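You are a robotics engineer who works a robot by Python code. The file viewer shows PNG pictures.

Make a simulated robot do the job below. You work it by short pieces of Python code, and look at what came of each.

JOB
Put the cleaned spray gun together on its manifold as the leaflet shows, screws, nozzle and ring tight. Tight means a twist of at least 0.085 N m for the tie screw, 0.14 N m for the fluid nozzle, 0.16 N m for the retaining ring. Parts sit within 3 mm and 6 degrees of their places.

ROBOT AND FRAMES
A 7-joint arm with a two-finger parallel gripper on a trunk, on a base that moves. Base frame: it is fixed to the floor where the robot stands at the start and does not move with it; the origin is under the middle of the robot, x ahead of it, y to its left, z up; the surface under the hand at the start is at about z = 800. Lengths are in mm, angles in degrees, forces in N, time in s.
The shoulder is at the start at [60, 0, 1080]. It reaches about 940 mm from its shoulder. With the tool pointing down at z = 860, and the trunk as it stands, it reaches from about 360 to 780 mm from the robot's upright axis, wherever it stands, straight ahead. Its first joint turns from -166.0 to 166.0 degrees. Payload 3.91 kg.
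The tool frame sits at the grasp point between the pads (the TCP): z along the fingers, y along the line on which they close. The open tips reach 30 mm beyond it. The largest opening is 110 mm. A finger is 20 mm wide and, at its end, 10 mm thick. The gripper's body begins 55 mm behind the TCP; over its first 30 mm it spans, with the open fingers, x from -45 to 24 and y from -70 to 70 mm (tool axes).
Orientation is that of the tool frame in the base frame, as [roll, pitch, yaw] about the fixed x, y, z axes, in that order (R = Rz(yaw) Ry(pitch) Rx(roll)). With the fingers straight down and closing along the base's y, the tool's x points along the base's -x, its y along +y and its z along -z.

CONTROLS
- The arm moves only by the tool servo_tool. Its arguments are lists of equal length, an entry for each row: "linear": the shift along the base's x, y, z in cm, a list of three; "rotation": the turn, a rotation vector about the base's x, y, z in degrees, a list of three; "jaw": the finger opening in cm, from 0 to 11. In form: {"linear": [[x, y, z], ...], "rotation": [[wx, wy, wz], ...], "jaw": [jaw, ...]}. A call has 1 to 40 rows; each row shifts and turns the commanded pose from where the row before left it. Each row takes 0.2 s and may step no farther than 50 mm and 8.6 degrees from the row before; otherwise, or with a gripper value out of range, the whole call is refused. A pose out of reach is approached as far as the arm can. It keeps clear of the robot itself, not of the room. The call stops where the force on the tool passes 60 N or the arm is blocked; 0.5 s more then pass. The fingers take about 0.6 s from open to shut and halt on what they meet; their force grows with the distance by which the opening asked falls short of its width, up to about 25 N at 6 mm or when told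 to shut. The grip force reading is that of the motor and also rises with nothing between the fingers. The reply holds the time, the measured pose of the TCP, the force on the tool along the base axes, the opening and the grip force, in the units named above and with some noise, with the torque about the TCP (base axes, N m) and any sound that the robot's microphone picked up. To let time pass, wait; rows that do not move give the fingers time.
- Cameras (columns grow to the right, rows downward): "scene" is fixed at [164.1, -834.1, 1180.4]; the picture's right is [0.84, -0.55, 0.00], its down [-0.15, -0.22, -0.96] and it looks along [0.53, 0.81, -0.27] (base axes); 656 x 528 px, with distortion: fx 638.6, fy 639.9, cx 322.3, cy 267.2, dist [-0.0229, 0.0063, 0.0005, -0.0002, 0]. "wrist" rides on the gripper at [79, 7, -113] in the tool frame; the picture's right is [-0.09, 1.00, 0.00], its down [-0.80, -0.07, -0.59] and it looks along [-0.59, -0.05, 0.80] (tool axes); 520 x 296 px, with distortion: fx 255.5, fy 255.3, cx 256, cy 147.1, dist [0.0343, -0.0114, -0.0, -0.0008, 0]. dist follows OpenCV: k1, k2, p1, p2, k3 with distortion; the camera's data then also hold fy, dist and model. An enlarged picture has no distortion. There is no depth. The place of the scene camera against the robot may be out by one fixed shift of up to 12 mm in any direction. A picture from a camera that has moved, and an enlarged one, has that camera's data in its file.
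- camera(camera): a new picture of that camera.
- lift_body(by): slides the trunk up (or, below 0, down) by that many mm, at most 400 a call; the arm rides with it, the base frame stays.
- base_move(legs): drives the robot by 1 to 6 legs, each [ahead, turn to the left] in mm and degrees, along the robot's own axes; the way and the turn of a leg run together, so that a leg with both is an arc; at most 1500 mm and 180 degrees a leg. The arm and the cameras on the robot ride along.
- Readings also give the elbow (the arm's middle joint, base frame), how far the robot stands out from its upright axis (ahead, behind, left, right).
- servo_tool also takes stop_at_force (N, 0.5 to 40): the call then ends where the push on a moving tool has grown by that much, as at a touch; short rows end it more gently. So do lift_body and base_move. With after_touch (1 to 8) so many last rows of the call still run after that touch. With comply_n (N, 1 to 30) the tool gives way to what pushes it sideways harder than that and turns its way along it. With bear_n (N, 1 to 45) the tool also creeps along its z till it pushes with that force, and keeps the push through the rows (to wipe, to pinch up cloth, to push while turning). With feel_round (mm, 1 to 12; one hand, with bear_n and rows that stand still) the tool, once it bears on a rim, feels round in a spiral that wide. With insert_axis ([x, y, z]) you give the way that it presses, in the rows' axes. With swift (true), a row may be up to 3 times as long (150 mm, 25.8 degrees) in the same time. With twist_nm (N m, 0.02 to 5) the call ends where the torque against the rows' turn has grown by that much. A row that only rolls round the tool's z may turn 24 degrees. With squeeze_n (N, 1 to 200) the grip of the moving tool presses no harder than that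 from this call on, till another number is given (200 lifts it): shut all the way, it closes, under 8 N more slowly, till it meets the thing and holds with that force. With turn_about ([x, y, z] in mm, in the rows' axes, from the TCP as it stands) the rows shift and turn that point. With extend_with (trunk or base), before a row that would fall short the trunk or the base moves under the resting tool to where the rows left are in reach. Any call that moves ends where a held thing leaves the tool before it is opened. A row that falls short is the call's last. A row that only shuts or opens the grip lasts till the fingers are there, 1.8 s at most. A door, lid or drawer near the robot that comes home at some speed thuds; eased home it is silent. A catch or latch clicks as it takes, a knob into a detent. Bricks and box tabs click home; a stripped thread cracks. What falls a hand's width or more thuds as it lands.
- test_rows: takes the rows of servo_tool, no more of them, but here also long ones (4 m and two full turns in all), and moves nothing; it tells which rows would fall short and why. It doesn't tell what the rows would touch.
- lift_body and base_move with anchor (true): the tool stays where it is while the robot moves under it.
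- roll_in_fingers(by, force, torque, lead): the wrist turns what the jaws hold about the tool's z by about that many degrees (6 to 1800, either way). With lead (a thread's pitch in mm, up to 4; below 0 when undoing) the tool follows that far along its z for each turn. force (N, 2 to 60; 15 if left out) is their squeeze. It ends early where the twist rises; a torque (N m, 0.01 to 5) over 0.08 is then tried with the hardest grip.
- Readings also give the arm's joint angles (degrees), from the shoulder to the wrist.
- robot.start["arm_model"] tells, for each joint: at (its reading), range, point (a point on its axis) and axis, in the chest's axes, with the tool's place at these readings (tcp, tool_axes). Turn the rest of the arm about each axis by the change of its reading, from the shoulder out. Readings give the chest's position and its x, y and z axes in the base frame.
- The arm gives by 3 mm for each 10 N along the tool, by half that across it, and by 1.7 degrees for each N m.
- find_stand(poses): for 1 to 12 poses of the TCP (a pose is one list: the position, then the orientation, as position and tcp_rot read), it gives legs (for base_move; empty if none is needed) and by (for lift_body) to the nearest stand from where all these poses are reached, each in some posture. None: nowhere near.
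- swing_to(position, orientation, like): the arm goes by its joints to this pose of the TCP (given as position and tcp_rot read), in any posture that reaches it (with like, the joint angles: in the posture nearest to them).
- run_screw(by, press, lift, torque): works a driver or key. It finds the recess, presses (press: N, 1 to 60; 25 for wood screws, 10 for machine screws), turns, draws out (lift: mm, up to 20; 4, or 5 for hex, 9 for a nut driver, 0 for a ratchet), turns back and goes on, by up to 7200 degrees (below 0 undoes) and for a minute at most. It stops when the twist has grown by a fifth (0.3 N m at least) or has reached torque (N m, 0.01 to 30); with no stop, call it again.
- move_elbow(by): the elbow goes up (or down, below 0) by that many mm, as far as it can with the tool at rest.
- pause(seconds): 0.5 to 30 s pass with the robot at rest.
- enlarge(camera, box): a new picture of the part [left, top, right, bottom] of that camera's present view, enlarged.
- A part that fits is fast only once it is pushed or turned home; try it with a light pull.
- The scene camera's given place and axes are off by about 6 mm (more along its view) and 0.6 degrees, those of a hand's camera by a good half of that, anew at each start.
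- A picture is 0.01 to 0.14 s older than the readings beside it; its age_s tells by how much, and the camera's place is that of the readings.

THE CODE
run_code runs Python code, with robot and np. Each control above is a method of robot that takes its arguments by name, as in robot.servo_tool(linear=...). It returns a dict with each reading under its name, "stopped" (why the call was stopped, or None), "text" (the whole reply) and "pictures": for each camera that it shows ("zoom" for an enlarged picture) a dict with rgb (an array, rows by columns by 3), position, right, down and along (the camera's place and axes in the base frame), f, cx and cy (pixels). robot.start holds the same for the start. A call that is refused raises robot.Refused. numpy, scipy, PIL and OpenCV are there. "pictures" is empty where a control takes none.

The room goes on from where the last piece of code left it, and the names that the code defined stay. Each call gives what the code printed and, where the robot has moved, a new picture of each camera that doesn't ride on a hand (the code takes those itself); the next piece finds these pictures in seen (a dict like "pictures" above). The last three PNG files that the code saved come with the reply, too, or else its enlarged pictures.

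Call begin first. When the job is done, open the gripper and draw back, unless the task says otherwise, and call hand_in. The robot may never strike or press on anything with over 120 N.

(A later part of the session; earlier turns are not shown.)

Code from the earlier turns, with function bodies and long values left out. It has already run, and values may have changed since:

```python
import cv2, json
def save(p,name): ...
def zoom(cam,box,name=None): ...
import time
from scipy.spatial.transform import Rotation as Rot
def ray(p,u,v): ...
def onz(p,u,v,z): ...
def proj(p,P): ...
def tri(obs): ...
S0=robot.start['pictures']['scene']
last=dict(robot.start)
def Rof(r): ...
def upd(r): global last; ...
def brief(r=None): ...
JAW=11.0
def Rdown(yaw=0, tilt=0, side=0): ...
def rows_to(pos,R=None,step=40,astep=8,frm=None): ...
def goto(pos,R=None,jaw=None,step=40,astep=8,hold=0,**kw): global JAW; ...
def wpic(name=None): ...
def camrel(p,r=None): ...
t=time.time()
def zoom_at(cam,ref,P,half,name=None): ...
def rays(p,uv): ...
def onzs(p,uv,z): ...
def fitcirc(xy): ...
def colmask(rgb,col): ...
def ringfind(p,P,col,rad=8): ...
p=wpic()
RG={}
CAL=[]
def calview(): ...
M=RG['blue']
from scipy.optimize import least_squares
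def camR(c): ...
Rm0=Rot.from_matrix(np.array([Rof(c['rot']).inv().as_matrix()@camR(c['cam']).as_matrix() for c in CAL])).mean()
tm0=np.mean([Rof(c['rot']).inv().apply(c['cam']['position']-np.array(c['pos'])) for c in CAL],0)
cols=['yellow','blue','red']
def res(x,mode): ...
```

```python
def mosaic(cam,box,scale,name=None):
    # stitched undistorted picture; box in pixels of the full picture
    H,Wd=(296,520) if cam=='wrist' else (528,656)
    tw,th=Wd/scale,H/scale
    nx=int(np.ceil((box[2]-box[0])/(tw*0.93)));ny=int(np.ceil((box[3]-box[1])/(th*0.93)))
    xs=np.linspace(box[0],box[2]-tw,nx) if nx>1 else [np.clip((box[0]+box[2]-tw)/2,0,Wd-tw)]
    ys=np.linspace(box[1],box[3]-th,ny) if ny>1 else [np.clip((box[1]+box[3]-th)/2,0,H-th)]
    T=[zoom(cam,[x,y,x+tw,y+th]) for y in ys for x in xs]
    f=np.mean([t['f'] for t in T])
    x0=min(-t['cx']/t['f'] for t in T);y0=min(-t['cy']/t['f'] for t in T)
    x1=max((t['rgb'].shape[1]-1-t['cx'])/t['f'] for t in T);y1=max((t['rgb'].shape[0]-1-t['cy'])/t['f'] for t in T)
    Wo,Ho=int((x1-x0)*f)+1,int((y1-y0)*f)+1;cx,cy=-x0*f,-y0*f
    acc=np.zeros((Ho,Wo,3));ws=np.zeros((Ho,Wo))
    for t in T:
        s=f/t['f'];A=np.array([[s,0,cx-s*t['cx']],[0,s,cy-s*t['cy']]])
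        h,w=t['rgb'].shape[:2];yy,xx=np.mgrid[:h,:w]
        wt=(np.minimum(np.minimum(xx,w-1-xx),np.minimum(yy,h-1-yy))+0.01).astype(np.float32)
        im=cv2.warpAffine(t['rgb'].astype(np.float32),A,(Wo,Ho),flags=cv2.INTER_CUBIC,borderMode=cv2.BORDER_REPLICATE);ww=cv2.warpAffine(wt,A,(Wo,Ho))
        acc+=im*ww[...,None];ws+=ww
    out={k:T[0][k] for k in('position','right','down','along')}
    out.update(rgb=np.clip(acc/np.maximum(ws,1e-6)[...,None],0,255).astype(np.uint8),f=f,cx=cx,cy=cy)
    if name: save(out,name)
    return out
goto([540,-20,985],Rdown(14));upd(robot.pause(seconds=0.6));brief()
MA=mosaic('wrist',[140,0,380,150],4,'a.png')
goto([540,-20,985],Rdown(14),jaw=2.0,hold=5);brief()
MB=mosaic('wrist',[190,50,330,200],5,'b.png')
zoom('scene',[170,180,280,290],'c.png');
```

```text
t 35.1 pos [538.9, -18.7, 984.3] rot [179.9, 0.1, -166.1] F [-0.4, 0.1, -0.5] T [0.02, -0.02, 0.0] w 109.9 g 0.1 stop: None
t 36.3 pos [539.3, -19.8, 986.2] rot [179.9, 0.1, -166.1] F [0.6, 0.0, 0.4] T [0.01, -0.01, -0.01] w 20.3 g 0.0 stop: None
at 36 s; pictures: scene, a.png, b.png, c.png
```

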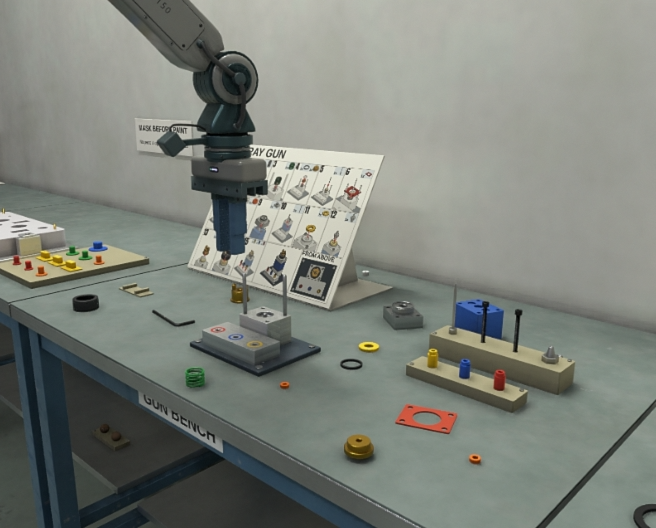

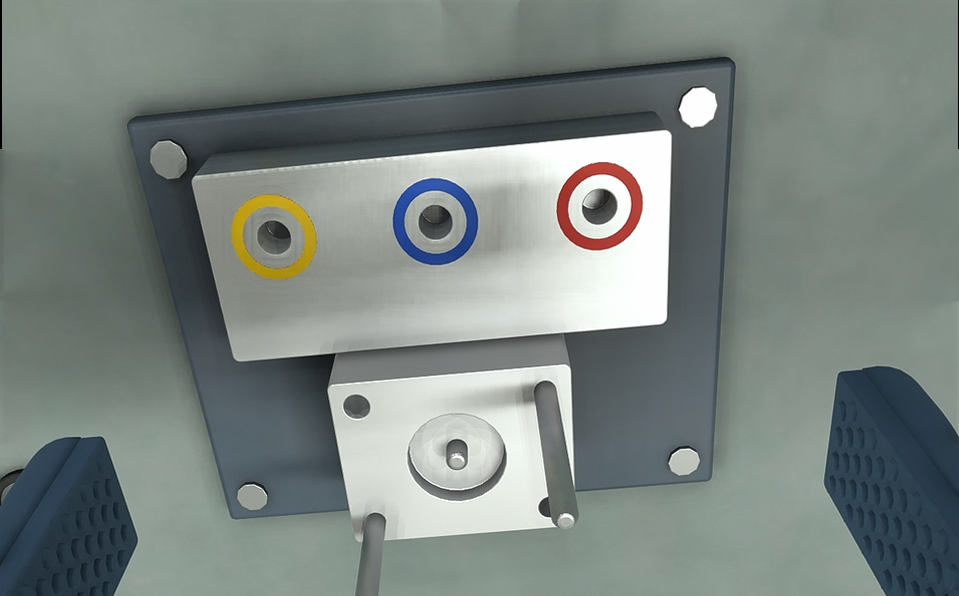

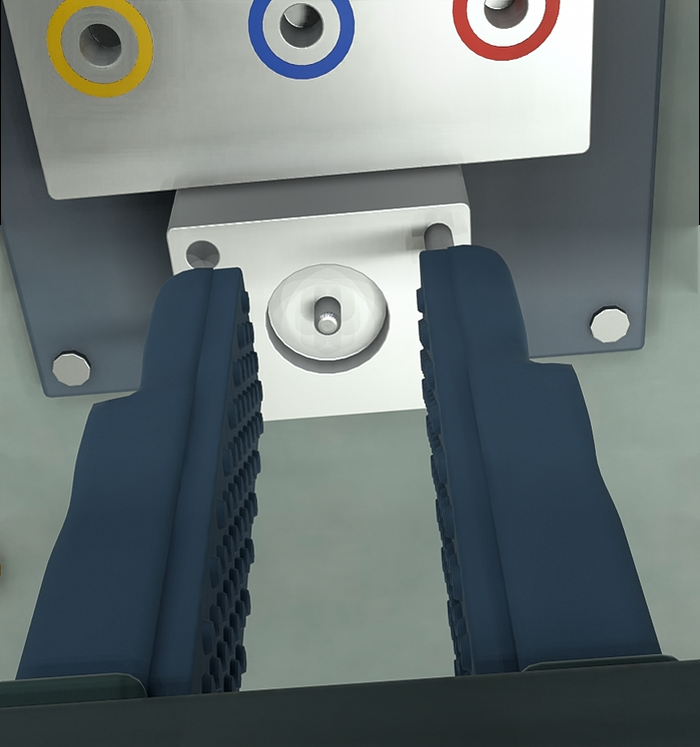

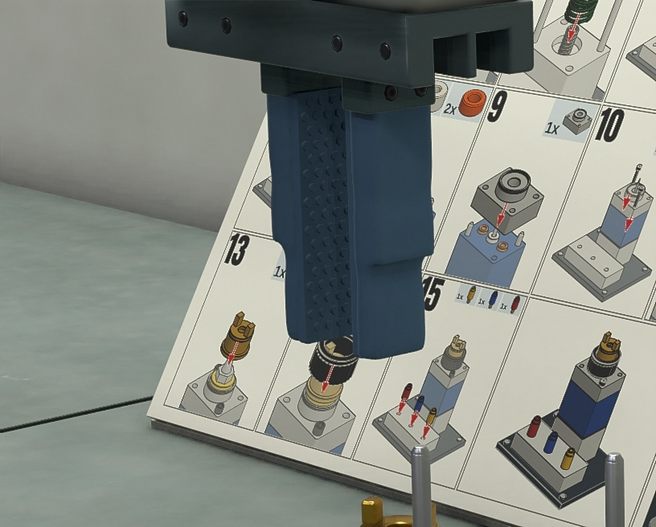

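```python
SZ=zoom('scene',[175,265,335,393])
init={}
for k,a,b in [('holeA',(357,406),(379.5,232)),('holeB',(549,507),(361,177)),('cup',(457,456),(369,203.5)),('rv1',(168,159),(345,418)),('rv2',(698,106),(95,311)),('rv3',(252,497),(561,332)),('peg',(457,462),(370,199)),('studL',(566,521),(284,37)),('studLb',(545,390),(288.5,199)),('studRb',(375,522),(451,207)),('yellow',(274,237),(327,325.5)),('blue',(436,221),(249,295)),('red',(599,206),(176,266))]:
    P,e=tri([(MA,*a),(SZ,*b)]);init[k]=P;print(k,P,e)
VIEWS=[MA]
for dx,dy,z,yaw,tilt in [(60,0,1010,14,0),(40,-10,1000,60,0),(50,10,1000,-35,0),(30,0,1010,104,0),(40,0,1010,-76,0),(-50,-20,990,14,10)]:
    goto([540+dx,-20+dy,z],Rdown(yaw,tilt),jaw=11);upd(robot.pause(seconds=0.6))
    ref=wpic();u,v=proj(ref,[575,-15,835])
    v0=max(0,v-70);VIEWS.append(mosaic('wrist',[max(0,u-100),v0,min(520,u+100),v0+140],4))
    VIEWS[-1]['tcp']=(last['position'],last['tcp_rot'])
def sheet(ims,name,cols=2,w=700):
    ims=[i['rgb'] if isinstance(i,dict) else i for i in ims]
    ims=[cv2.resize(i,(w,int(i.shape[0]*w/i.shape[1])),interpolation=cv2.INTER_AREA if i.shape[1]>w else cv2.INTER_CUBIC) for i in ims]
    h=max(i.shape[0] for i in ims);rows=(len(ims)+cols-1)//cols
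    o=np.zeros((h*rows,w*cols,3),np.uint8)
    for k,i in enumerate(ims): o[k//cols*h:k//cols*h+i.shape[0],k%cols*w:(k%cols+1)*w]=i
    save(o,name)
sheet(VIEWS[1:],'a.png',3,500)
```

```text
holeA [586.79 -40.37 851.2 ] [0.71, 0.71]
holeB [609.51  16.31 851.75] [0.78, 0.78]
cup [597.62 -11.92 851.53] [0.57, 0.57]
rv1 [541.95 -98.07 810.92] [1.45, 1.45]
rv2 [507.71  37.82 811.38] [1.31, 1.31]
rv3 [644.81 -72.63 810.67] [1.32, 1.32]
peg [598.35 -11.74 853.21] [0.73, 0.73]
studL [574.5    8.25 915.13] [0.44, 0.44]
studLb [574.25   7.94 851.97] [0.71, 0.71]
studRb [621.91 -31.83 851.64] [0.98, 0.98]
yellow [551.64 -66.6  831.67] [1.1, 1.1]
blue [541.22 -25.76 831.75] [1.04, 1.04]
red [531.    14.65 832.04] [1.12, 1.12]
at 54 s; pictures: scene, a.png
```

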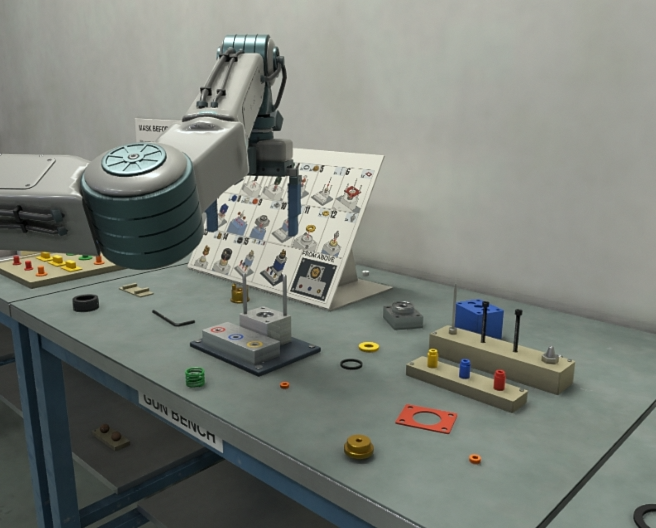

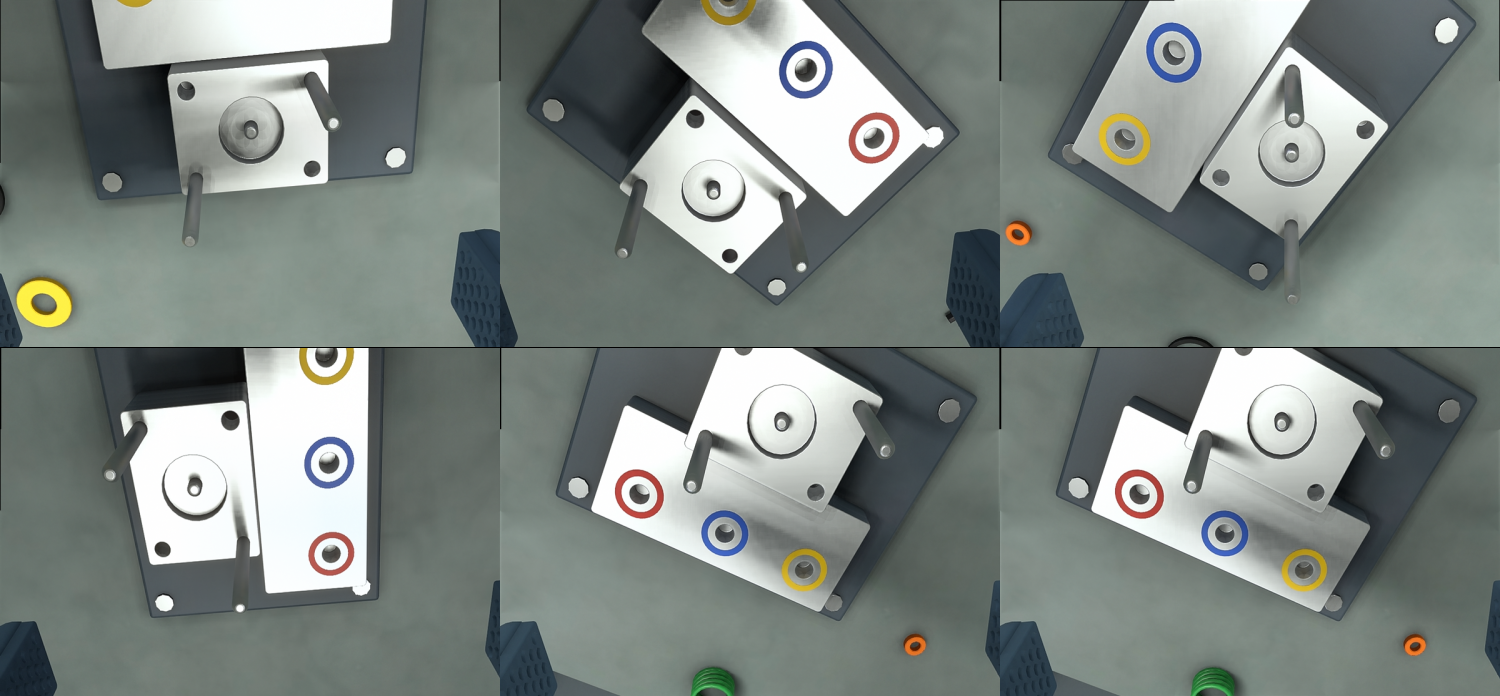

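```python
print(upd(robot.pause(seconds=0.5))['text']); print([v.get('tcp') for v in VIEWS]); print([c['j'] for c in CAL])
```

```text
clock: 54.1
position: [573.7, -21.3, 1008.7]
tcp_rot: [-179.8, 0.1, 44.7]
force: [-0.5, 0.0, 0.5]
mean force: [0.31, 0.06, 0.2]
ft_torque: [0.01, -0.01, 0.0]
width: 109.6
gripper_force: 0.1
joint angles: [46.1, 93.8, 113.6, 99.0, -90.0, 114.0, -172.6]
elbow: [346.9, -248.7, 1073.6]
trunk travel left (down, up): [-529.0, 81.0]
robot x, y, heading: [-3.3, 2.1, -0.1]
stands out: [661.0, 250.0, 258.0, 332.0]
chest position: [0.3, 0.2, 1082.4]
chest axes: [[1.0, 0.0, -0.0001], [0.0, 1.0, 0.0], [0.0001, 0.0, 1.0]]
[None, ([600.1, -22.1, 1010.4], [-179.9, -0.3, -165.9]), ([581.0, -26.7, 1001.4], [180.0, 0.0, -120.0]), ([591.1, -11.0, 998.9], [179.9, 0.0, 145.1]), ([569.9, -19.0, 1010.6], [-179.9, 0.0, -76.0]), ([573.8, -21.4, 1008.7], [-179.9, 0.2, 44.7]), ([573.7, -21.3, 1008.7], [-179.8, 0.1, 44.7])]
[[7.1, 24.0, 5.8, 100.3, -2.3, 55.4, -15.6], [7.0, 23.5, 5.2, 113.4, -3.3, 43.4, -14.8], [3.1, 23.1, 5.9, 110.1, -3.4, 47.1, -10.3], [12.2, 25.7, 4.2, 105.1, -2.6, 49.3, -21.7], [14.7, 25.5, 15.0, 106.2, -8.7, 49.3, -55.5], [22.6, 27.1, 25.2, 106.5, -14.6, 49.7, -95.3], [-1.4, 25.3, -5.4, 106.1, 2.9, 48.7, 24.8], [-9.4, 25.8, -15.4, 106.0, 8.7, 49.4, 64.9], [5.0, 25.0, 1.7, 108.2, -6.2, 61.2, -14.7], [17.9, 10.8, 8.4, 135.0, 12.2, 21.4, -35.8]]
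at 54 s; pictures: scene
```

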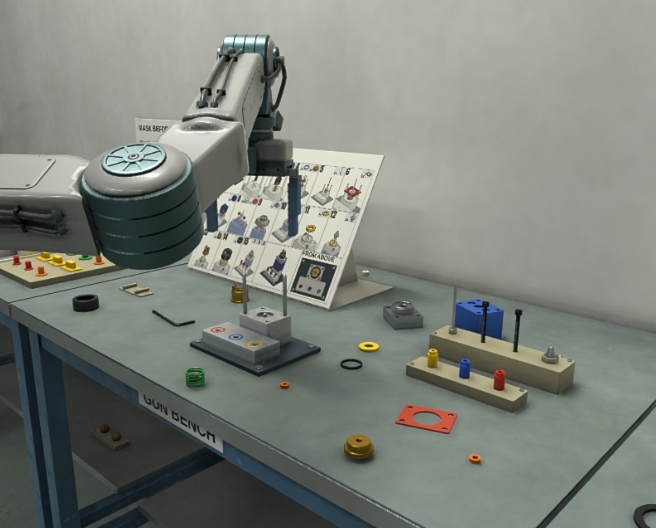

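```python
goto([560,-20,1060],Rdown(150));brief();print(last['joint angles'])
goto([560,-20,1060],Rdown(80));brief();print(last['joint angles'])
goto([560,-20,1060],Rdown(14));brief();print(last['joint angles'],last['elbow'])
r=upd(robot.move_elbow(by=300));print(r['text'])
```

```text
t 56.6 pos [560.0, -20.6, 1061.6] rot [179.9, 0.1, -29.8] F [0.6, 0.3, 0.5] T [0.02, 0.03, -0.02] w 109.6 g 0.0 stop: None
[52.3, 70.6, 99.7, 98.6, -69.1, 96.3, -100.8]
t 58.8 pos [560.5, -18.7, 1060.1] rot [180.0, -0.1, -100.3] F [0.2, -0.2, 0.1] T [-0.04, -0.01, -0.01] w 109.6 g 0.2 stop: None
[53.1, 62.0, 91.9, 98.9, -62.0, 87.6, -34.1]
t 61.0 pos [558.4, -19.6, 1061.2] rot [-179.9, -0.2, -166.0] F [0.6, -0.5, 0.2] T [-0.01, -0.01, -0.01] w 109.6 g 0.0 stop: None
[52.7, 52.8, 82.9, 98.9, -53.6, 79.1, 26.1] [276.0, -220.1, 1311.5]
clock: 63.1
position: [558.1, -19.4, 1061.6]
tcp_rot: [-180.0, -0.1, -165.9]
force: [-0.6, 0.4, 0.5]
ft_torque: [0.03, 0.0, 0.02]
width: 109.6
gripper_force: 0.0
joint angles: [20.2, 24.6, 23.5, 98.9, -11.2, 58.9, -6.9]
elbow: [244.2, -49.8, 1413.5]
out of reach, approached as far as the arm can: row 1
trunk travel left (down, up): [-529.0, 81.0]
robot x, y, heading: [-3.3, 2.1, -0.1]
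stands out: [608.0, 250.0, 258.0, 258.0]
chest position: [0.9, 0.5, 1083.9]
chest axes: [[1.0, 0.0, -0.0001], [0.0, 1.0, 0.0002], [0.0001, -0.0002, 1.0]]
at 63 s; pictures: scene
```

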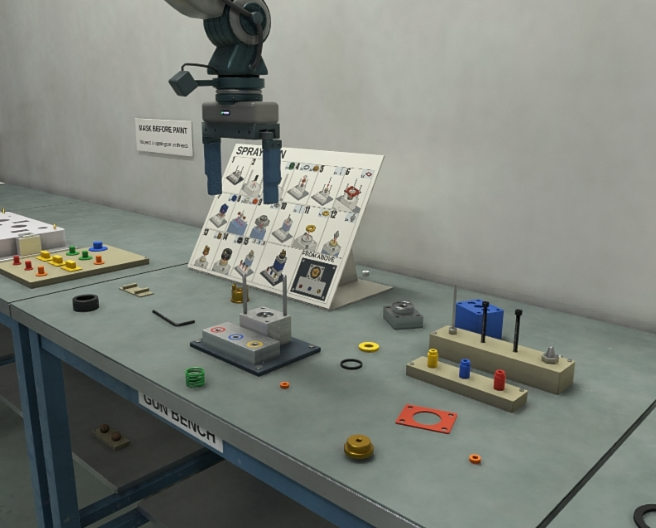

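```python
from scipy.ndimage import map_coordinates, gaussian_filter1d
def prep(p):
    if 'fl' not in p: p['fl']=cv2.GaussianBlur(p['rgb'].astype(np.float32),(0,0),0.8)
    return p['fl']
def sample(p,uv):
    im=prep(p)
    return np.stack([map_coordinates(im[...,c],[uv[...,1],uv[...,0]],order=1,mode='nearest') for c in range(3)],-1)
def inside(p,uv,m=4):
    h,w=p['rgb'].shape[:2]; return (uv[...,0]>m)&(uv[...,0]<w-1-m)&(uv[...,1]>m)&(uv[...,1]<h-1-m)
def circpts(C,r,ang,ax=None):
    e1,e2=(np.array([1.,0,0]),np.array([0,1.,0])) if ax is None else ax
    return np.array(C)+np.multiply.outer(r*np.cos(ang),e1)+np.multiply.outer(r*np.sin(ang),e2)
def coarse(p,C,r,s=3,ang=None,step=0.25):
    # best shift of a circle in its plane
    ang=np.linspace(0,2*np.pi,40,endpoint=False) if ang is None else ang
    g=np.arange(-s,s+1e-6,step);D=np.stack(np.meshgrid(g,g,[0.]),-1).reshape(-1,3)
    a=proj(p,circpts(C,r-0.3,ang)[None]+D[:,None]);b=proj(p,circpts(C,r+0.3,ang)[None]+D[:,None])
    sc=np.sqrt(np.linalg.norm(sample(p,a)-sample(p,b),axis=-1))*inside(p,a)
    k=sc.mean(1).argmax(); return np.array(C)+D[k],sc.mean(1)[k]
def edges(p,C,r,s=0.7,ang=None,ming=6):
    ang=np.linspace(0,2*np.pi,60,endpoint=False) if ang is None else ang
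    t=np.linspace(-s,s,int(2*s/0.04)+1)
    uv=np.stack([proj(p,circpts(C,r+tt,ang)) for tt in t],1)
    I=sample(p,uv);g=np.linalg.norm(gaussian_filter1d(I,1.5,axis=1,order=1,mode='nearest'),axis=-1)/0.04*0.2
    k=g.argmax(1);ok=(k>1)&(k<len(t)-2)&(g.max(1)>ming)&inside(p,uv).all(1)
    return uv[np.arange(len(ang)),k][ok]
def findcirc(p,C,r,s=2.5,ang=None,fixr=False,es=0.7,ming=6):
    C=np.array(C,float)
    if s>0: C,sc=coarse(p,C,r,s,ang)
    rr=r
    for it in range(2):
        uv=edges(p,C,rr,es if it==0 else es*0.6,ang,ming)
        if len(uv)<8: return None
        Q=onzs(p,uv,C[2])[:,:2]
        f=lambda x: np.linalg.norm(Q-x[:2],axis=1)-(r if fixr else x[2])
        so=least_squares(f,[C[0],C[1],rr],loss='cauchy',f_scale=0.06)
        C[:2]=so.x[:2];rr=r if fixr else so.x[2]
    keep=abs(so.fun)<0.18
    return dict(C=C,r=rr,uv=uv[keep],n=int(keep.sum()),sd=float(so.fun[keep].std()) if keep.sum() else 9)
def draw(p,circs=(),pts=(),name=None,col=(255,0,255)):
    im=p['rgb'].copy()
    for C,r in circs:
        uv=proj(p,circpts(C,r,np.linspace(0,2*np.pi,48)))
        for q in uv: cv2.circle(im,(int(round(q[0])),int(round(q[1]))),0,col,-1) if np.all(np.abs(q)<1e4) else None
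    for q in pts: cv2.circle(im,(int(round(q[0])),int(round(q[1]))),1,(0,255,0),-1)
    if name: save(im,name)
    return im
TH=np.radians(14.03);E1=np.array([np.cos(TH),np.sin(TH),0]);E2=np.array([-np.sin(TH),np.cos(TH),0]);EZ=np.array([0,0,1.])
O=np.array([597.5,-11.9,0])
for k,P in init.items(): print(k,np.round([(P-O)@E1,(P-O)@E2,P[2]],1))
def mw(a,b,z): return O+a*E1+b*E2+z*EZ
MOD={'yo':(-58,-42,830.2,11),'bo':(-58,0,830.2,11),'ro':(-58,42,830.2,11),'yi':(-58,-42,830.2,7.5),'bi':(-58,0,830.2,7.5),'ri':(-58,42,830.2,7.5),
 'hA':(-18,-25,850,3.3),'hB':(18,25,850,3.3),'cup':(0,0,850,13),'rv1':(-75,-70,809.5,5),'rv2':(-75,70,809.5,5),'rv3':(31,-70,809.5,5),'rv4':(31,70,809.5,5)}
for k,m in MOD.items():
    o=findcirc(MA,mw(*m[:3]),m[3],3)
    if o: print(k,np.round([(o['C']-O)@E1,(o['C']-O)@E2,o['r'],o['n'],o['sd']],2))
draw(MA,[(mw(*m[:3]),m[3]) for m in MOD.values()],name='a.png');
```

```text
holeA [-17.3 -25.  851.2]
holeB [ 18.5  24.5 851.7]
cup [  0.1  -0.1 851.5]
rv1 [-74.8 -70.1 810.9]
rv2 [-75.1  70.  811.4]
rv3 [ 31.2 -70.4 810.7]
peg [  0.9  -0.1 853.2]
studL [-17.4  25.1 915.1]
studLb [-17.7  24.9 852. ]
studRb [ 18.9 -25.3 851.6]
yellow [-57.8 -41.9 831.7]
blue [-58.    0.2 831.7]
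red [-58.1  41.9 832. ]
yo [-56.22 -43.02  11.01  60.     0.05]
bo [-56.26  -0.73  11.04  60.     0.04]
ro [-56.33  41.52  11.01  60.     0.04]
yi [-56.27 -43.06   8.01  60.     0.04]
bi [-56.28  -0.72   8.01  60.     0.04]
ri [-56.34  41.53   8.04  60.     0.04]
hA [-15.96 -25.8    3.56  60.     0.05]
hB [20.32 24.69  3.58 29.    0.06]
cup [-0.48 -0.44 12.88 34.    0.06]
rv1 [-73.06 -71.44   4.88  60.     0.07]
rv2 [-73.3   69.59   4.74  52.     0.07]
rv3 [ 33.17 -71.55   4.93  56.     0.07]
rv4 [32.73 69.82  4.88 58.    0.08]
at 63 s; pictures: a.png
```

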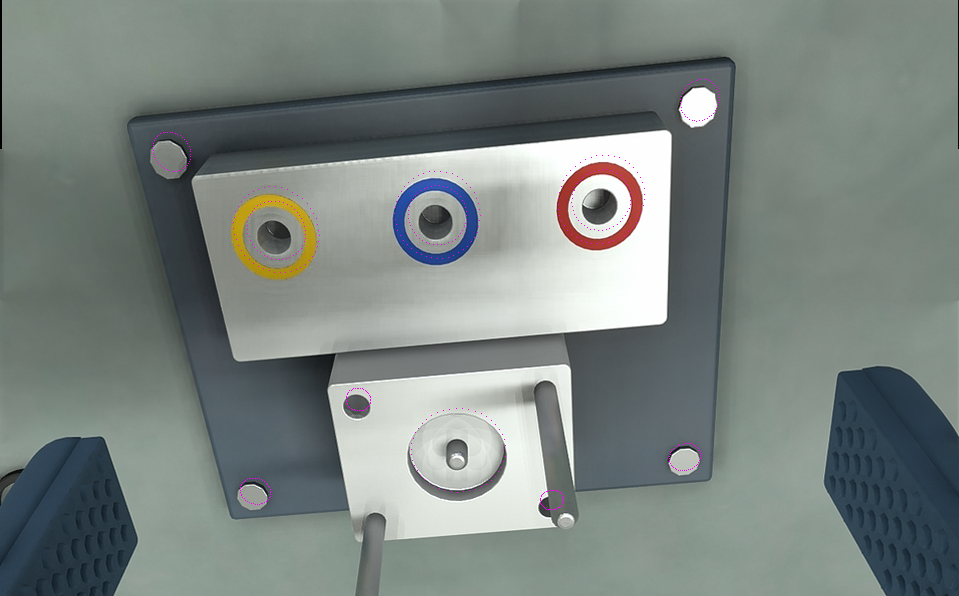

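```python
MOD={'yo':(-58,-42,830.2,11),'bo':(-58,0,830.2,11),'ro':(-58,42,830.2,11),'yi':(-58,-42,830.2,8),'bi':(-58,0,830.2,8),'ri':(-58,42,830.2,8),
 'hA':(-18,-25,850,3.55),'hB':(18,25,850,3.55),'rv1':(-75,-70,809.5,4.9),'rv2':(-75,70,809.5,4.9),'rv3':(31,-70,809.5,4.9),'rv4':(31,70,809.5,4.9)}
def withpose(p,R,t):
    q=dict(p);m=R.as_matrix();q.update(right=m[:,0],down=m[:,1],along=m[:,2],position=np.array(t,float));return q
def gshift(p,mod,s=4):
    ang=np.linspace(0,2*np.pi,24,endpoint=False)
    A=np.concatenate([circpts(mw(*m[:3]),m[3]-0.35,ang) for m in mod.values()]);B=np.concatenate([circpts(mw(*m[:3]),m[3]+0.35,ang) for m in mod.values()])
    g=np.arange(-s,s+1e-6,0.3);D=np.stack(np.meshgrid(g,g,[0.]),-1).reshape(-1,3)
    a=proj(p,A[None]+D[:,None]);b=proj(p,B[None]+D[:,None])
    sc=(np.sqrt(np.linalg.norm(sample(p,a)-sample(p,b),axis=-1))*inside(p,a)).mean(1)
    return D[sc.argmax()]
def observe(p,mod,s=4,s2=1.0,minn=25):
    d=gshift(p,mod,s) if s else np.zeros(3);obs={}
    for k,m in mod.items():
        C=mw(*m[:3])+d
        if not inside(p,proj(p,C),0): continue
        o=findcirc(p,C,m[3],s2)
        if o and o['n']>=minn and abs(o['r']-m[3])<0.35: obs[k]=o['uv']
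    return obs
OB=[observe(v,MOD) for v in VIEWS];print([list(o) for o in OB])
def unpack(x,i):
    v=VIEWS[i];R=camR(v);t=v['position']+R.apply(x[3:6]);R=R*Rot.from_rotvec(x[:3],degrees=True)
    e=x[NS+6*i:NS+6+6*i]; return Rot.from_rotvec(e[:3],degrees=True)*R,t+e[3:]
NS=16
def resb(x):
    out=[];th=x[8];e1=np.array([np.cos(th),np.sin(th)]);e2=np.array([-np.sin(th),np.cos(th)])
    for i,v in enumerate(VIEWS):
        q=withpose(v,*unpack(x,i))
        for k,uv in OB[i].items():
            a,b,z,r=MOD[k]
            z=x[10] if k[0]=='h' else x[11] if k[:2]=='rv' else x[9]
            r+=x[12] if k[0]=='h' else x[13] if k[:2]=='rv' else x[14] if k[1]=='o' else x[15]
            Q=onzs(q,uv,z)[:,:2];out.append((np.linalg.norm(Q-(x[6:8]+a*e1+b*e2),axis=1)-r)/0.1)
        e=x[NS+6*i:NS+6+6*i];out.append(np.r_[e[:3]/0.12,e[3:]/0.5])
    out.append(np.r_[x[:3]/0.5,x[3:6]/3])
    return np.concatenate(out)
x0=np.r_[np.zeros(6),O[:2],TH,830.2,850,809.5,np.zeros(4),np.zeros(6*len(VIEWS))]
s=least_squares(resb,x0,loss='soft_l1');xb=s.x
print(xb[:NS],np.degrees(xb[8]),np.sqrt((s.fun**2).mean()));print(xb[NS:].reshape(-1,6))
print(np.sqrt(np.diag(np.linalg.inv(s.jac.T@s.jac)))[:NS+6])
```

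```text
[['yo', 'bo', 'ro', 'yi', 'bi', 'ri', 'hA', 'hB', 'rv1', 'rv2', 'rv3', 'rv4'], ['hA', 'hB', 'rv3', 'rv4'], ['bo', 'ro', 'bi', 'ri', 'hA', 'hB', 'rv2', 'rv3', 'rv4'], ['yo', 'bo', 'yi', 'bi', 'hA', 'hB', 'rv1', 'rv3', 'rv4'], ['yo', 'bo', 'ro', 'yi', 'bi', 'ri', 'hA', 'hB', 'rv2', 'rv4'], ['yo', 'bo', 'ro', 'yi', 'bi', 'ri', 'hA', 'rv1', 'rv2', 'rv3'], ['yo', 'bo', 'ro', 'yi', 'bi', 'ri', 'hA', 'rv1', 'rv2', 'rv3']]
[  0.43   0.41  -0.12  -1.6   -0.34  -0.2  599.53 -11.45   0.25 831.17 851.24 810.66   0.03  -0.11  -0.06  -0.01] 14.396149255660072 1.737032827607052
[[ 0.13 -0.54  0.    0.64  0.06 -0.83]
 [ 0.2  -0.9   0.09 -1.85 -1.54 -3.15]
 [-0.16 -0.6  -0.   -0.01  0.47 -0.48]
 [ 0.24 -0.58 -0.1  -0.22 -1.28  0.1 ]
 [ 0.01 -0.46 -0.03 -0.69  0.45  0.6 ]
 [ 0.18 -0.18  0.02  0.47  0.12  0.6 ]
 [ 0.21 -0.18  0.03  0.53  0.09  0.67]]
[0.1  0.32 0.41 0.84 1.81 2.43 0.32 0.4  0.01 3.04 3.04 3.04 0.01 0.01 0.   0.   0.12 0.1  0.05 0.39 0.4  0.35]
at 63 s; pictures: none, as the robot has not moved
```

```python
FE=['y','b','r','hA','hB','rv1','rv2','rv3','rv4']
def fe(k): return k[0] if k[1] in 'oi' else k
def run_ba(freeintr=True):
    n0=6+4+4+3*len(FE)
    def resb(x,det=False):
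        out=[];D={}
        for i,v in enumerate(VIEWS):
            R=camR(v);t=v['position']+R.apply(x[3:6]);R=R*Rot.from_rotvec(x[:3],degrees=True)
            e=x[n0+6*i:n0+6+6*i];q=withpose(v,Rot.from_rotvec(e[:3],degrees=True)*R,t+e[3:])
            q['f']=v['f']*(1+x[6]/100);q['fy']=q['f']*(1+x[7]/100);q['cx']=v['cx']+x[8]*v['f']/255.5;q['cy']=v['cy']+x[9]*v['f']/255.5
            for k,uv in OB[i].items():
                r=MOD[k][3]+(x[10] if k[0]=='h' else x[11] if k[:2]=='rv' else x[12] if k[1]=='o' else x[13])
                j=FE.index(fe(k));C=x[14+3*j:17+3*j]
                Q=onzs(q,uv,C[2])[:,:2];ee=(np.linalg.norm(Q-C[:2],axis=1)-r);out.append(ee/0.15);D[i,k]=round(float(np.sqrt((ee**2).mean())),2)
            out.append(np.r_[e[:3]/0.1,e[3:]/0.5])
        out.append(np.r_[x[:3]/0.5,x[3:6]/3,x[6:10]/(np.array([1,.3,3,3]) if freeintr else 1e-3)])
        out.append([(np.linalg.norm(x[14:17]-x[20:23])-84)/0.02])
        return D if det else np.concatenate(out)
    P0=[mw(*MOD[k+'o' if len(k)==1 else k][:3]) for k in FE]
    s=least_squares(resb,np.r_[np.zeros(14),np.concatenate(P0),np.zeros(6*len(VIEWS))],loss='soft_l1');x=s.x
    print(x[:14],np.sqrt((s.fun**2).mean())*0.15);Pp=x[14:n0].reshape(-1,3)
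    print(np.c_[Pp,(Pp-O)@E1,(Pp-O)@E2]);print(x[n0:].reshape(-1,6));print({k:v for k,v in resb(x,True).items() if v>0.1})
    return x
xa=run_ba(False);xb=run_ba(True)
```

```text
[ 0.36  0.35 -0.19 -1.77 -0.35 -0.2   0.   -0.    0.   -0.    0.02 -0.12 -0.07 -0.02] 0.06895140764686171
[[551.55 -66.99 831.93 -57.93 -42.31]
 [541.11 -26.31 831.91 -58.2   -0.31]
 [530.64  14.36 831.88 -58.5   41.69]
 [586.02 -40.51 851.55 -18.07 -24.97]
 [608.44  16.89 851.49  17.59  25.28]
 [542.02 -98.26 811.85 -74.76 -70.33]
 [507.22  37.2  811.61 -75.68  69.53]
 [643.63 -72.1  811.84  30.16 -69.59]
 [608.81  63.38 811.74  29.22  70.29]]
[[ 0.04  0.03  0.01  0.69  0.5   0.45]
 [ 0.02  0.07  0.07 -0.23 -0.54 -0.66]
 [-0.08  0.05  0.03  0.25 -0.09 -0.5 ]
 [-0.02 -0.05 -0.09  0.23  0.02 -0.1 ]
 [ 0.07 -0.01  0.05 -1.2  -0.45  0.07]
 [ 0.    0.03 -0.03 -0.14  0.23  0.23]
 [ 0.02  0.04 -0.03 -0.02  0.23  0.27]]
{(0, 'hB'): 0.13, (2, 'rv2'): 0.13, (3, 'rv1'): 0.12, (3, 'rv3'): 0.11, (4, 'rv2'): 0.12}
[ 0.31  0.37 -0.18 -1.72 -0.81 -0.54  0.42 -0.01  0.14  0.39  0.02 -0.13 -0.07 -0.01] 0.06845168813745423
[[551.46 -66.99 830.8  -58.03 -42.29]
 [541.02 -26.31 830.77 -58.29  -0.29]
 [530.56  14.37 830.75 -58.57  41.71]
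 [585.95 -40.53 850.37 -18.15 -24.97]
 [608.37  16.88 850.36  17.52  25.29]
 [541.92 -98.2  810.81 -74.84 -70.25]
 [507.17  37.19 810.54 -75.74  69.53]
 [643.52 -72.1  810.76  30.06 -69.56]
 [608.73  63.31 810.68  29.13  70.24]]
[[ 0.05 -0.    0.01  0.45  0.48  0.32]
 [ 0.02  0.11  0.07 -0.14 -0.54 -0.59]
 [-0.08  0.06  0.04  0.24 -0.12 -0.5 ]
 [-0.02 -0.04 -0.1   0.21  0.04 -0.15]
 [ 0.05 -0.01  0.05 -1.24 -0.39  0.14]
 [ 0.01  0.04 -0.03 -0.14  0.22  0.25]
 [ 0.02  0.05 -0.04 -0.02  0.23  0.29]]
{(0, 'hB'): 0.13, (2, 'rv2'): 0.13, (3, 'rv1'): 0.11, (3, 'rv3'): 0.11, (4, 'rv2'): 0.12}
at 63 s; pictures: none, as the robot has not moved
```

```python
Pp=xa[14:14+27].reshape(-1,3)
loc=np.array([(-58,-42),(-58,0),(-58,42),(-18,-25),(18,25),(-75,-70),(-75,70),(30,-70),(30,70)],float)
def rs(x):
    c,s_=np.cos(x[2]),np.sin(x[2]);return ((loc@np.array([[c,s_],[-s_,c]])+x[:2]-Pp[:,:2])*np.array([1,1,1,1,1,.4,.4,.4,.4])[:,None]).ravel()
so=least_squares(rs,[597,-12,.25]);print(so.x,np.degrees(so.x[2]),so.fun)
TH=so.x[2];YAW=np.degrees(TH);O=np.array([so.x[0],so.x[1],0]);E1=np.array([np.cos(TH),np.sin(TH),0]);E2=np.array([-np.sin(TH),np.cos(TH),0])
def tom(P): 
    P=np.array(P,float);return np.stack([(P-O)@E1,(P-O)@E2,P[...,2]],-1)
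print(tom(Pp))
MOD={'yo':(-58,-42,831.9,10.93),'bo':(-58,0,831.9,10.93),'ro':(-58,42,831.9,10.93),'yi':(-58,-42,831.9,7.98),'bi':(-58,0,831.9,7.98),'ri':(-58,42,831.9,7.98),
 'hA':(-18,-25,851.5,3.57),'hB':(18,25,851.5,3.57),'rv1':(-75,-70,811.75,4.8),'rv2':(-75,70,811.75,4.8),'rv3':(30,-70,811.75,4.8),'rv4':(30,70,811.75,4.8)}
dRc=Rot.from_rotvec(xa[:3],degrees=True);dtc=xa[3:6]
def corr(p):
    R=camR(p);q=withpose(p,R*dRc,p['position']+R.apply(dtc));return q
# mount from all pairs of readings
pairs=[(c['cam'],c['pos'],c['rot']) for c in CAL]+[(v,*v['tcp']) for v in VIEWS[1:6]]
Rm=Rot.from_matrix(np.array([(Rof(r).inv()*camR(corr(c))).as_matrix() for c,p_,r in pairs])).mean()
tms=np.array([Rof(r).inv().apply(corr(c)['position']-np.array(p_)) for c,p_,r in pairs]);tm=tms.mean(0);print(tm,tms.std(0),Rm.as_matrix().round(4))
def intool(p): return withpose(p,Rm,tm)
q=intool(MB);print([onz(q,*uv,30) for uv in [(241,268),(420,251),(262,420),(432,445)]])
q=intool(MA);print([onz(q,*uv,30) for uv in [(103,437),(838,372),(137,541),(824,481)]])
```

```text
[597.25 -11.84   0.25] 14.439817699435427 [ 0.    0.02 -0.03  0.01 -0.03  0.02  0.03 -0.02  0.01 -0.02  0.02 -0.03 -0.02  0.02  0.05 -0.02  0.02  0.02]
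[[-58.01 -42.02 831.93]
 [-57.97  -0.02 831.91]
 [-57.97  41.98 831.88]
 [-18.02 -24.97 851.55]
 [ 18.    25.03 851.49]
 [-75.03 -69.92 811.85]
 [-74.96  69.94 811.61]
 [ 29.89 -69.93 811.84]
 [ 29.95  69.95 811.74]]
[  78.44    5.86 -114.07] [0.97 0.98 1.04] [[-0.08 -0.81 -0.59]
 [ 1.   -0.07 -0.05]
 [-0.   -0.59  0.81]]
[array([  7.75, -10.63,  30.  ]), array([ 8.21, 11.64, 30.  ]), array([-14.88, -10.58,  30.  ]), array([-20.88,  12.1 ,  30.  ])]
[array([  7.18, -56.47,  30.  ]), array([ 8.71, 57.35, 30.  ]), array([-12.51, -56.42,  30.  ]), array([-10.37,  57.6 ,  30.  ])]
at 63 s; pictures: none, as the robot has not moved
```

```python
def solvepose(q,obs,mod,sr=0.08,sp=0.7):
    R=camR(q);t=q['position']
    def f(e):
        w=withpose(q,Rot.from_rotvec(e[:3],degrees=True)*R,t+e[3:]);out=[e[:3]/sr,e[3:]/sp]
        for k,uv in obs.items():
            m=mod[k];Q=onzs(w,uv,m[2])[:,:2];out.append((np.linalg.norm(Q-mw(*m[:3])[:2],axis=1)-m[3])/(0.3 if k[:2]=='rv' else 0.15))
        return np.concatenate(out)
    so=least_squares(f,np.zeros(6),loss='soft_l1');e=so.x
    return withpose(q,Rot.from_rotvec(e[:3],degrees=True)*R,t+e[3:]),e,float(np.sqrt((so.fun[6:]**2).mean())*0.15) if len(so.fun)>6 else 9
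def toolpose(q):
    R=camR(q)*Rm.inv();return q['position']-R.apply(tm),R
def ypr(R):
    # yaw, tilt, side as in Rdown
    a=(R*Rof([180,0,180]).inv()).as_euler('ZYX',degrees=True);return np.array([a[0],-a[1],a[2]])
def manibox(ref,mod):
    uv=np.array([proj(corr(ref),mw(*m[:3])) for m in mod.values()])
    ok=(uv[:,0]>3)&(uv[:,0]<517)&(uv[:,1]>3)&(uv[:,1]<180)
    uv=uv[ok];return [max(0,uv[:,0].min()-22),max(0,uv[:,1].min()-22),min(520,uv[:,0].max()+22),min(200,uv[:,1].max()+22)]
def locate(mod=None,box=None,scale=4,verbose=True):
    mod=mod or MOD
    ref=wpic();p=mosaic('wrist',box or manibox(ref,mod),scale);q=corr(p)
    obs=observe(q,mod);w,e,rms=solvepose(q,obs,mod)
    P,R=toolpose(w)
    if verbose: print('loc',tom(P),ypr(R),'e',e,'rms %.2f'%rms,list(obs))
    w['obs']=obs;w['raw']=p
    return w
def rel(d=(0,0,0),w=(0,0,0),n=None,hold=2,step=30,**kw):
    d=np.array(d,float);w=np.array(w,float)
    n=n or int(max(1,np.ceil(np.linalg.norm(d)/step),np.ceil(np.linalg.norm(w)/8)))
    r=upd(robot.servo_tool(linear=[list(d/n/10)]*n+[[0,0,0]]*hold,rotation=[list(w/n)]*n+[[0,0,0]]*hold,jaw=[JAW]*(n+hold),**kw))
    if r['stopped']: print('STOPPED',r['stopped'])
    return r
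goto(mw(-55,0,990),Rdown(YAW),hold=3)
TST=[]
def tst(d=(0,0,0),w=(0,0,0)):
    rel(d,w,hold=4);q=locate();TST.append((np.array(d),np.array(w),q,last['position'],last['tcp_rot']));print('   read',tom(last['position']),ypr(Rof(last['tcp_rot'])))
tst();tst();tst(0.5*E1);tst(0.5*E1);tst(-1*E1);tst(1*E2);tst(-1*E2);tst(20*EZ);tst(-20*EZ);tst(20*E1);tst(w=(0,0,45));tst(w=(0,0,45));tst(w=(0,0,-90));tst(w=(0,0,-45));tst(w=(0,0,-45));tst(w=(0,0,90))
```

```text
loc [-55.09  -1.31 987.5 ] [14.19 -0.14 -0.07] e [-0.02 -0.04  0.05 -0.1  -0.18  0.4 ] rms 0.06 ['yo', 'bo', 'ro', 'yi', 'bi', 'ri', 'hA', 'hB', 'rv1', 'rv2', 'rv3', 'rv4']
   read [-56.21   0.05 987.5 ] [14.2 -0.2  0.1]
loc [-55.09  -1.33 987.48] [14.19 -0.14 -0.07] e [-0.02 -0.04  0.05 -0.09 -0.2   0.39] rms 0.06 ['yo', 'bo', 'ro', 'yi', 'bi', 'ri', 'hA', 'hB', 'rv1', 'rv2', 'rv3', 'rv4']
   read [-56.21   0.05 987.5 ] [14.2 -0.2  0.1]
loc [-54.32  -2.04 987.32] [14.19 -0.14 -0.07] e [-0.02 -0.02  0.01  0.31 -0.18  0.52] rms 0.06 ['yo', 'bo', 'ro', 'yi', 'bi', 'ri', 'hA', 'hB', 'rv1', 'rv2', 'rv3', 'rv4']
   read [-54.72  -2.19 989.  ] [14.2 -0.2  0.1]
loc [-53.52  -1.34 988.27] [14.2  -0.14 -0.06] e [-0.01 -0.02 -0.03 -0.18  0.27 -2.13] rms 0.05 ['yo', 'bo', 'ro', 'yi', 'bi', 'ri', 'hA', 'hB', 'rv1', 'rv2', 'rv3', 'rv4']
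   read [-52.89  -0.28 988.8 ] [14.2 -0.2  0.1]
loc [-53.54  -1.35 988.26] [14.2  -0.14 -0.06] e [-0.01 -0.02 -0.03 -0.19  0.24 -2.13] rms 0.05 ['yo', 'bo', 'ro', 'yi', 'bi', 'ri', 'hA', 'hB', 'rv1', 'rv2', 'rv3', 'rv4']
   read [-52.89  -0.28 988.8 ] [14.2 -0.2  0.1]
loc [-54.15  -0.39 987.12] [14.2  -0.16 -0.07] e [-0.02 -0.05  0.06 -0.28 -1.35 -0.75] rms 0.06 ['yo', 'bo', 'ro', 'yi', 'bi', 'ri', 'hA', 'hB', 'rv1', 'rv2', 'rv3', 'rv4']
   read [-53.54  -0.01 986.9 ] [14.2 -0.2  0.1]
loc [-53.34  -1.15 987.95] [14.19 -0.14 -0.06] e [-0.04  0.03 -0.    0.56 -0.1  -0.25] rms 0.05 ['yo', 'bo', 'ro', 'yi', 'bi', 'ri', 'hA', 'hB', 'rv1', 'rv2', 'rv3', 'rv4']
   read [-53.82  -0.67 988.1 ] [14.2 -0.2  0.1]
loc [ -52.44   -0.48 1007.18] [14.19 -0.16 -0.08] e [ 0.07  0.01  0.07  0.49 -0.26 -1.  ] rms 0.05 ['yo', 'bo', 'ro', 'yi', 'bi', 'ri', 'hA', 'hB', 'rv1', 'rv2', 'rv3', 'rv4']
   read [ -51.21    1.45 1007.3 ] [14.2 -0.2  0.1]
loc [-52.62  -0.74 986.58] [14.19 -0.15 -0.06] e [-0.08 -0.04  0.09  0.87  0.39 -0.3 ] rms 0.05 ['yo', 'bo', 'ro', 'yi', 'bi', 'ri', 'hA', 'hB', 'rv1', 'rv2', 'rv3', 'rv4']
   read [-51.94   0.61 987.4 ] [14.2 -0.2  0.1]
loc [-33.73  -1.08 986.91] [14.19 -0.12 -0.08] e [-0.03  0.02 -0.03 -0.12 -0.31 -0.41] rms 0.05 ['yo', 'bo', 'ro', 'yi', 'bi', 'ri', 'hA', 'hB', 'rv1', 'rv3', 'rv4']
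   read [-33.78  -0.66 987.4 ] [14.1 -0.2  0.1]
loc [-32.78  -0.6  987.29] [59.38 -0.    0.02] e [-0.01 -0.04  0.07  1.2  -0.77  0.32] rms 0.05 ['yo', 'bo', 'ro', 'yi', 'bi', 'ri', 'hA', 'hB', 'rv2', 'rv3', 'rv4']
   read [-32.82   1.47 988.  ] [59.3 -0.  -0.1]
loc [-33.03  -0.99 987.28] [104.43   0.04   0.02] e [ 0.03  0.11 -0.04  0.93  0.18 -0.15] rms 0.06 ['yo', 'bo', 'ro', 'yi', 'bi', 'ri', 'hA', 'hB', 'rv2', 'rv4']
   read [-34.48  -0.17 987.5 ] [104.4  -0.1  -0. ]
loc [-33.05  -1.2  986.85] [14.36  0.02 -0.04] e [-0.01 -0.01 -0.03 -0.56  0.27 -0.37] rms 0.06 ['yo', 'bo', 'ro', 'yi', 'bi', 'ri', 'hA', 'hB', 'rv1', 'rv3', 'rv4']
   read [-33.06  -1.06 987.  ] [14.4 -0.   0. ]
loc [-33.35  -0.48 989.12] [-30.41   0.05   0.  ] e [-0.05 -0.02  0.08 -0.35 -0.2   0.07] rms 0.05 ['yo', 'bo', 'yi', 'bi', 'hA', 'hB', 'rv1', 'rv3', 'rv4']
   read [-32.78   0.01 988.8 ] [-30.4  -0.    0.1]
loc [-33.58  -0.17 987.91] [-75.41  -0.05   0.02] e [ 0.14 -0.09 -0.02  0.28 -0.39  0.49] rms 0.06 ['yo', 'bo', 'ro', 'yi', 'bi', 'ri', 'hA', 'hB', 'rv1', 'rv3']
   read [-33.65   0.23 987.5 ] [-75.5  -0.    0.1]
loc [-34.44  -0.49 988.51] [14.35  0.26 -0.07] e [-0.03 -0.08 -0.    0.86 -0.32 -0.03] rms 0.05 ['yo', 'bo', 'ro', 'yi', 'bi', 'ri', 'hA', 'hB', 'rv1', 'rv3', 'rv4']
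   read [-35.2    0.63 989.5 ] [14.2  0.2  0. ]
at 90 s; pictures: scene, 297_zoom.png, 298_zoom.png, 299_zoom.png
```

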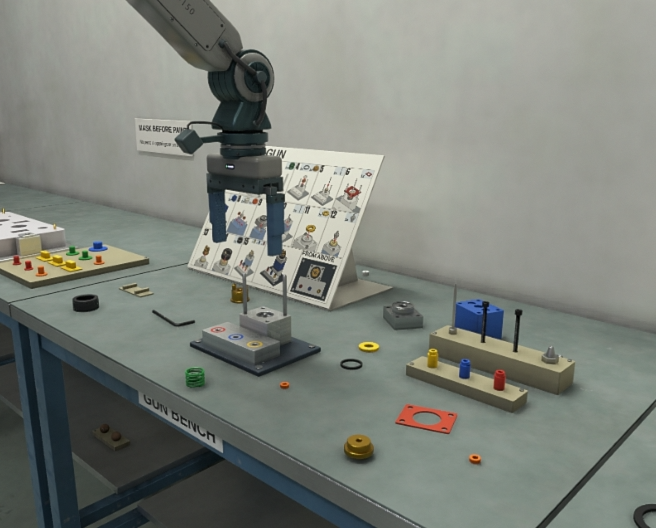

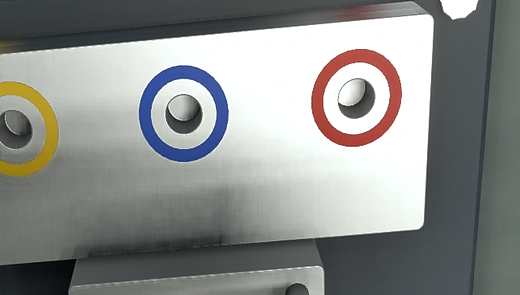

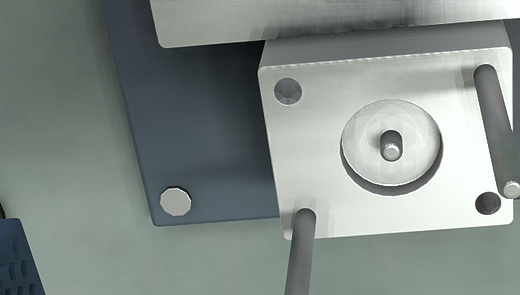

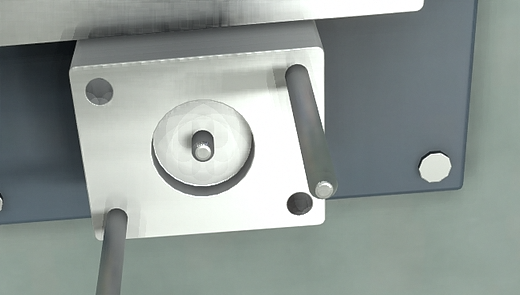

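```python
goto(mw(-50,0,1000),Rdown(YAW),hold=3)
prevP=[None]
def chk(label,d):
    q=locate(verbose=False);P,R=toolpose(q);P=tom(P)
    if prevP[0] is not None: print(label,'err',P-prevP[0]-np.array(d),'ypr',ypr(R),'t',last['clock'])
    prevP[0]=P
def relm(d,**kw): return rel(d[0]*E1+d[1]*E2+d[2]*EZ,**kw)
t0=time.time();chk('',0);print(time.time()-t0)
for by in (-10,10,-3,3,-1,1):
    upd(robot.lift_body(by=by));upd(robot.pause(seconds=0.5));chk('lift %d'%by,(0,0,by))
for d in [(0.1,0,0),(0.1,0,0),(0,0.2,0),(0,0.2,0),(0.3,0,0),(-0.3,0,0)]:
    relm(d,hold=3);chk('one row %s'%(d,),d)
for d in [(1,0,0),(-1,0,0),(0,0,-4),(0,0,4)]:
    relm(d,n=20,hold=3);chk('20 rows %s'%(d,),d)
for d in [(0,0,-10),(0,0,10),(0,0,-10),(0,0,10)]:
    relm(d,n=5,hold=3,stop_at_force=5);chk('guard %s'%(d,),d)
```

```text
4.950568675994873
lift -10 err [ 0.6   0.18 -0.81] ypr [14.83  0.19 -0.07] t 92.3
lift 10 err [0.11 0.2  0.4 ] ypr [14.84  0.19 -0.05] t 93.4
lift -3 err [-0.74 -0.64 -0.05] ypr [14.83  0.2  -0.06] t 94.5
lift 3 err [0.11 0.07 0.08] ypr [14.82  0.19 -0.08] t 95.7
lift -1 err [-0.02  0.1  -0.13] ypr [14.82  0.19 -0.08] t 96.8
lift 1 err [ 0.11  0.02 -0.05] ypr [14.82  0.2  -0.09] t 97.8
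one row (0.1, 0, 0) err [-0.12 -0.02 -0.02] ypr [14.82  0.19 -0.08] t 98.7
one row (0.1, 0, 0) err [-0.12 -0.01 -0.02] ypr [14.82  0.2  -0.07] t 99.6
one row (0, 0.2, 0) err [ 0.02 -0.21  0.01] ypr [14.82  0.19 -0.07] t 100.5
one row (0, 0.2, 0) err [ 0.01 -0.2   0.01] ypr [14.82  0.19 -0.08] t 101.4
one row (0.3, 0, 0) err [-0.32  0.01 -0.01] ypr [14.81  0.19 -0.08] t 102.3
one row (-0.3, 0, 0) err [ 1.13  0.67 -0.07] ypr [14.83  0.19 -0.06] t 103.2
20 rows (1, 0, 0) err [-1.03 -0.02  0.01] ypr [14.82  0.19 -0.06] t 107.9
20 rows (-1, 0, 0) err [ 1.01  0.01 -0.02] ypr [14.82  0.19 -0.06] t 112.6
20 rows (0, 0, -4) err [-0.27 -0.36  0.07] ypr [14.83  0.2  -0.06] t 117.3
20 rows (0, 0, 4) err [-0.26  0.05  0.16] ypr [14.82  0.2  -0.08] t 122.0
guard (0, 0, -10) err [-0.29  0.8   0.17] ypr [14.82  0.16 -0.08] t 123.8
guard (0, 0, 10) err [ 1.04 -0.81 -0.61] ypr [14.82  0.21 -0.09] t 125.6
guard (0, 0, -10) err [0.08 0.45 0.65] ypr [14.81  0.16 -0.07] t 127.4
guard (0, 0, 10) err [-0.98 -0.27 -0.6 ] ypr [14.82  0.21 -0.06] t 129.2
at 129 s; pictures: scene, 440_zoom.png, 441_zoom.png, 442_zoom.png
```

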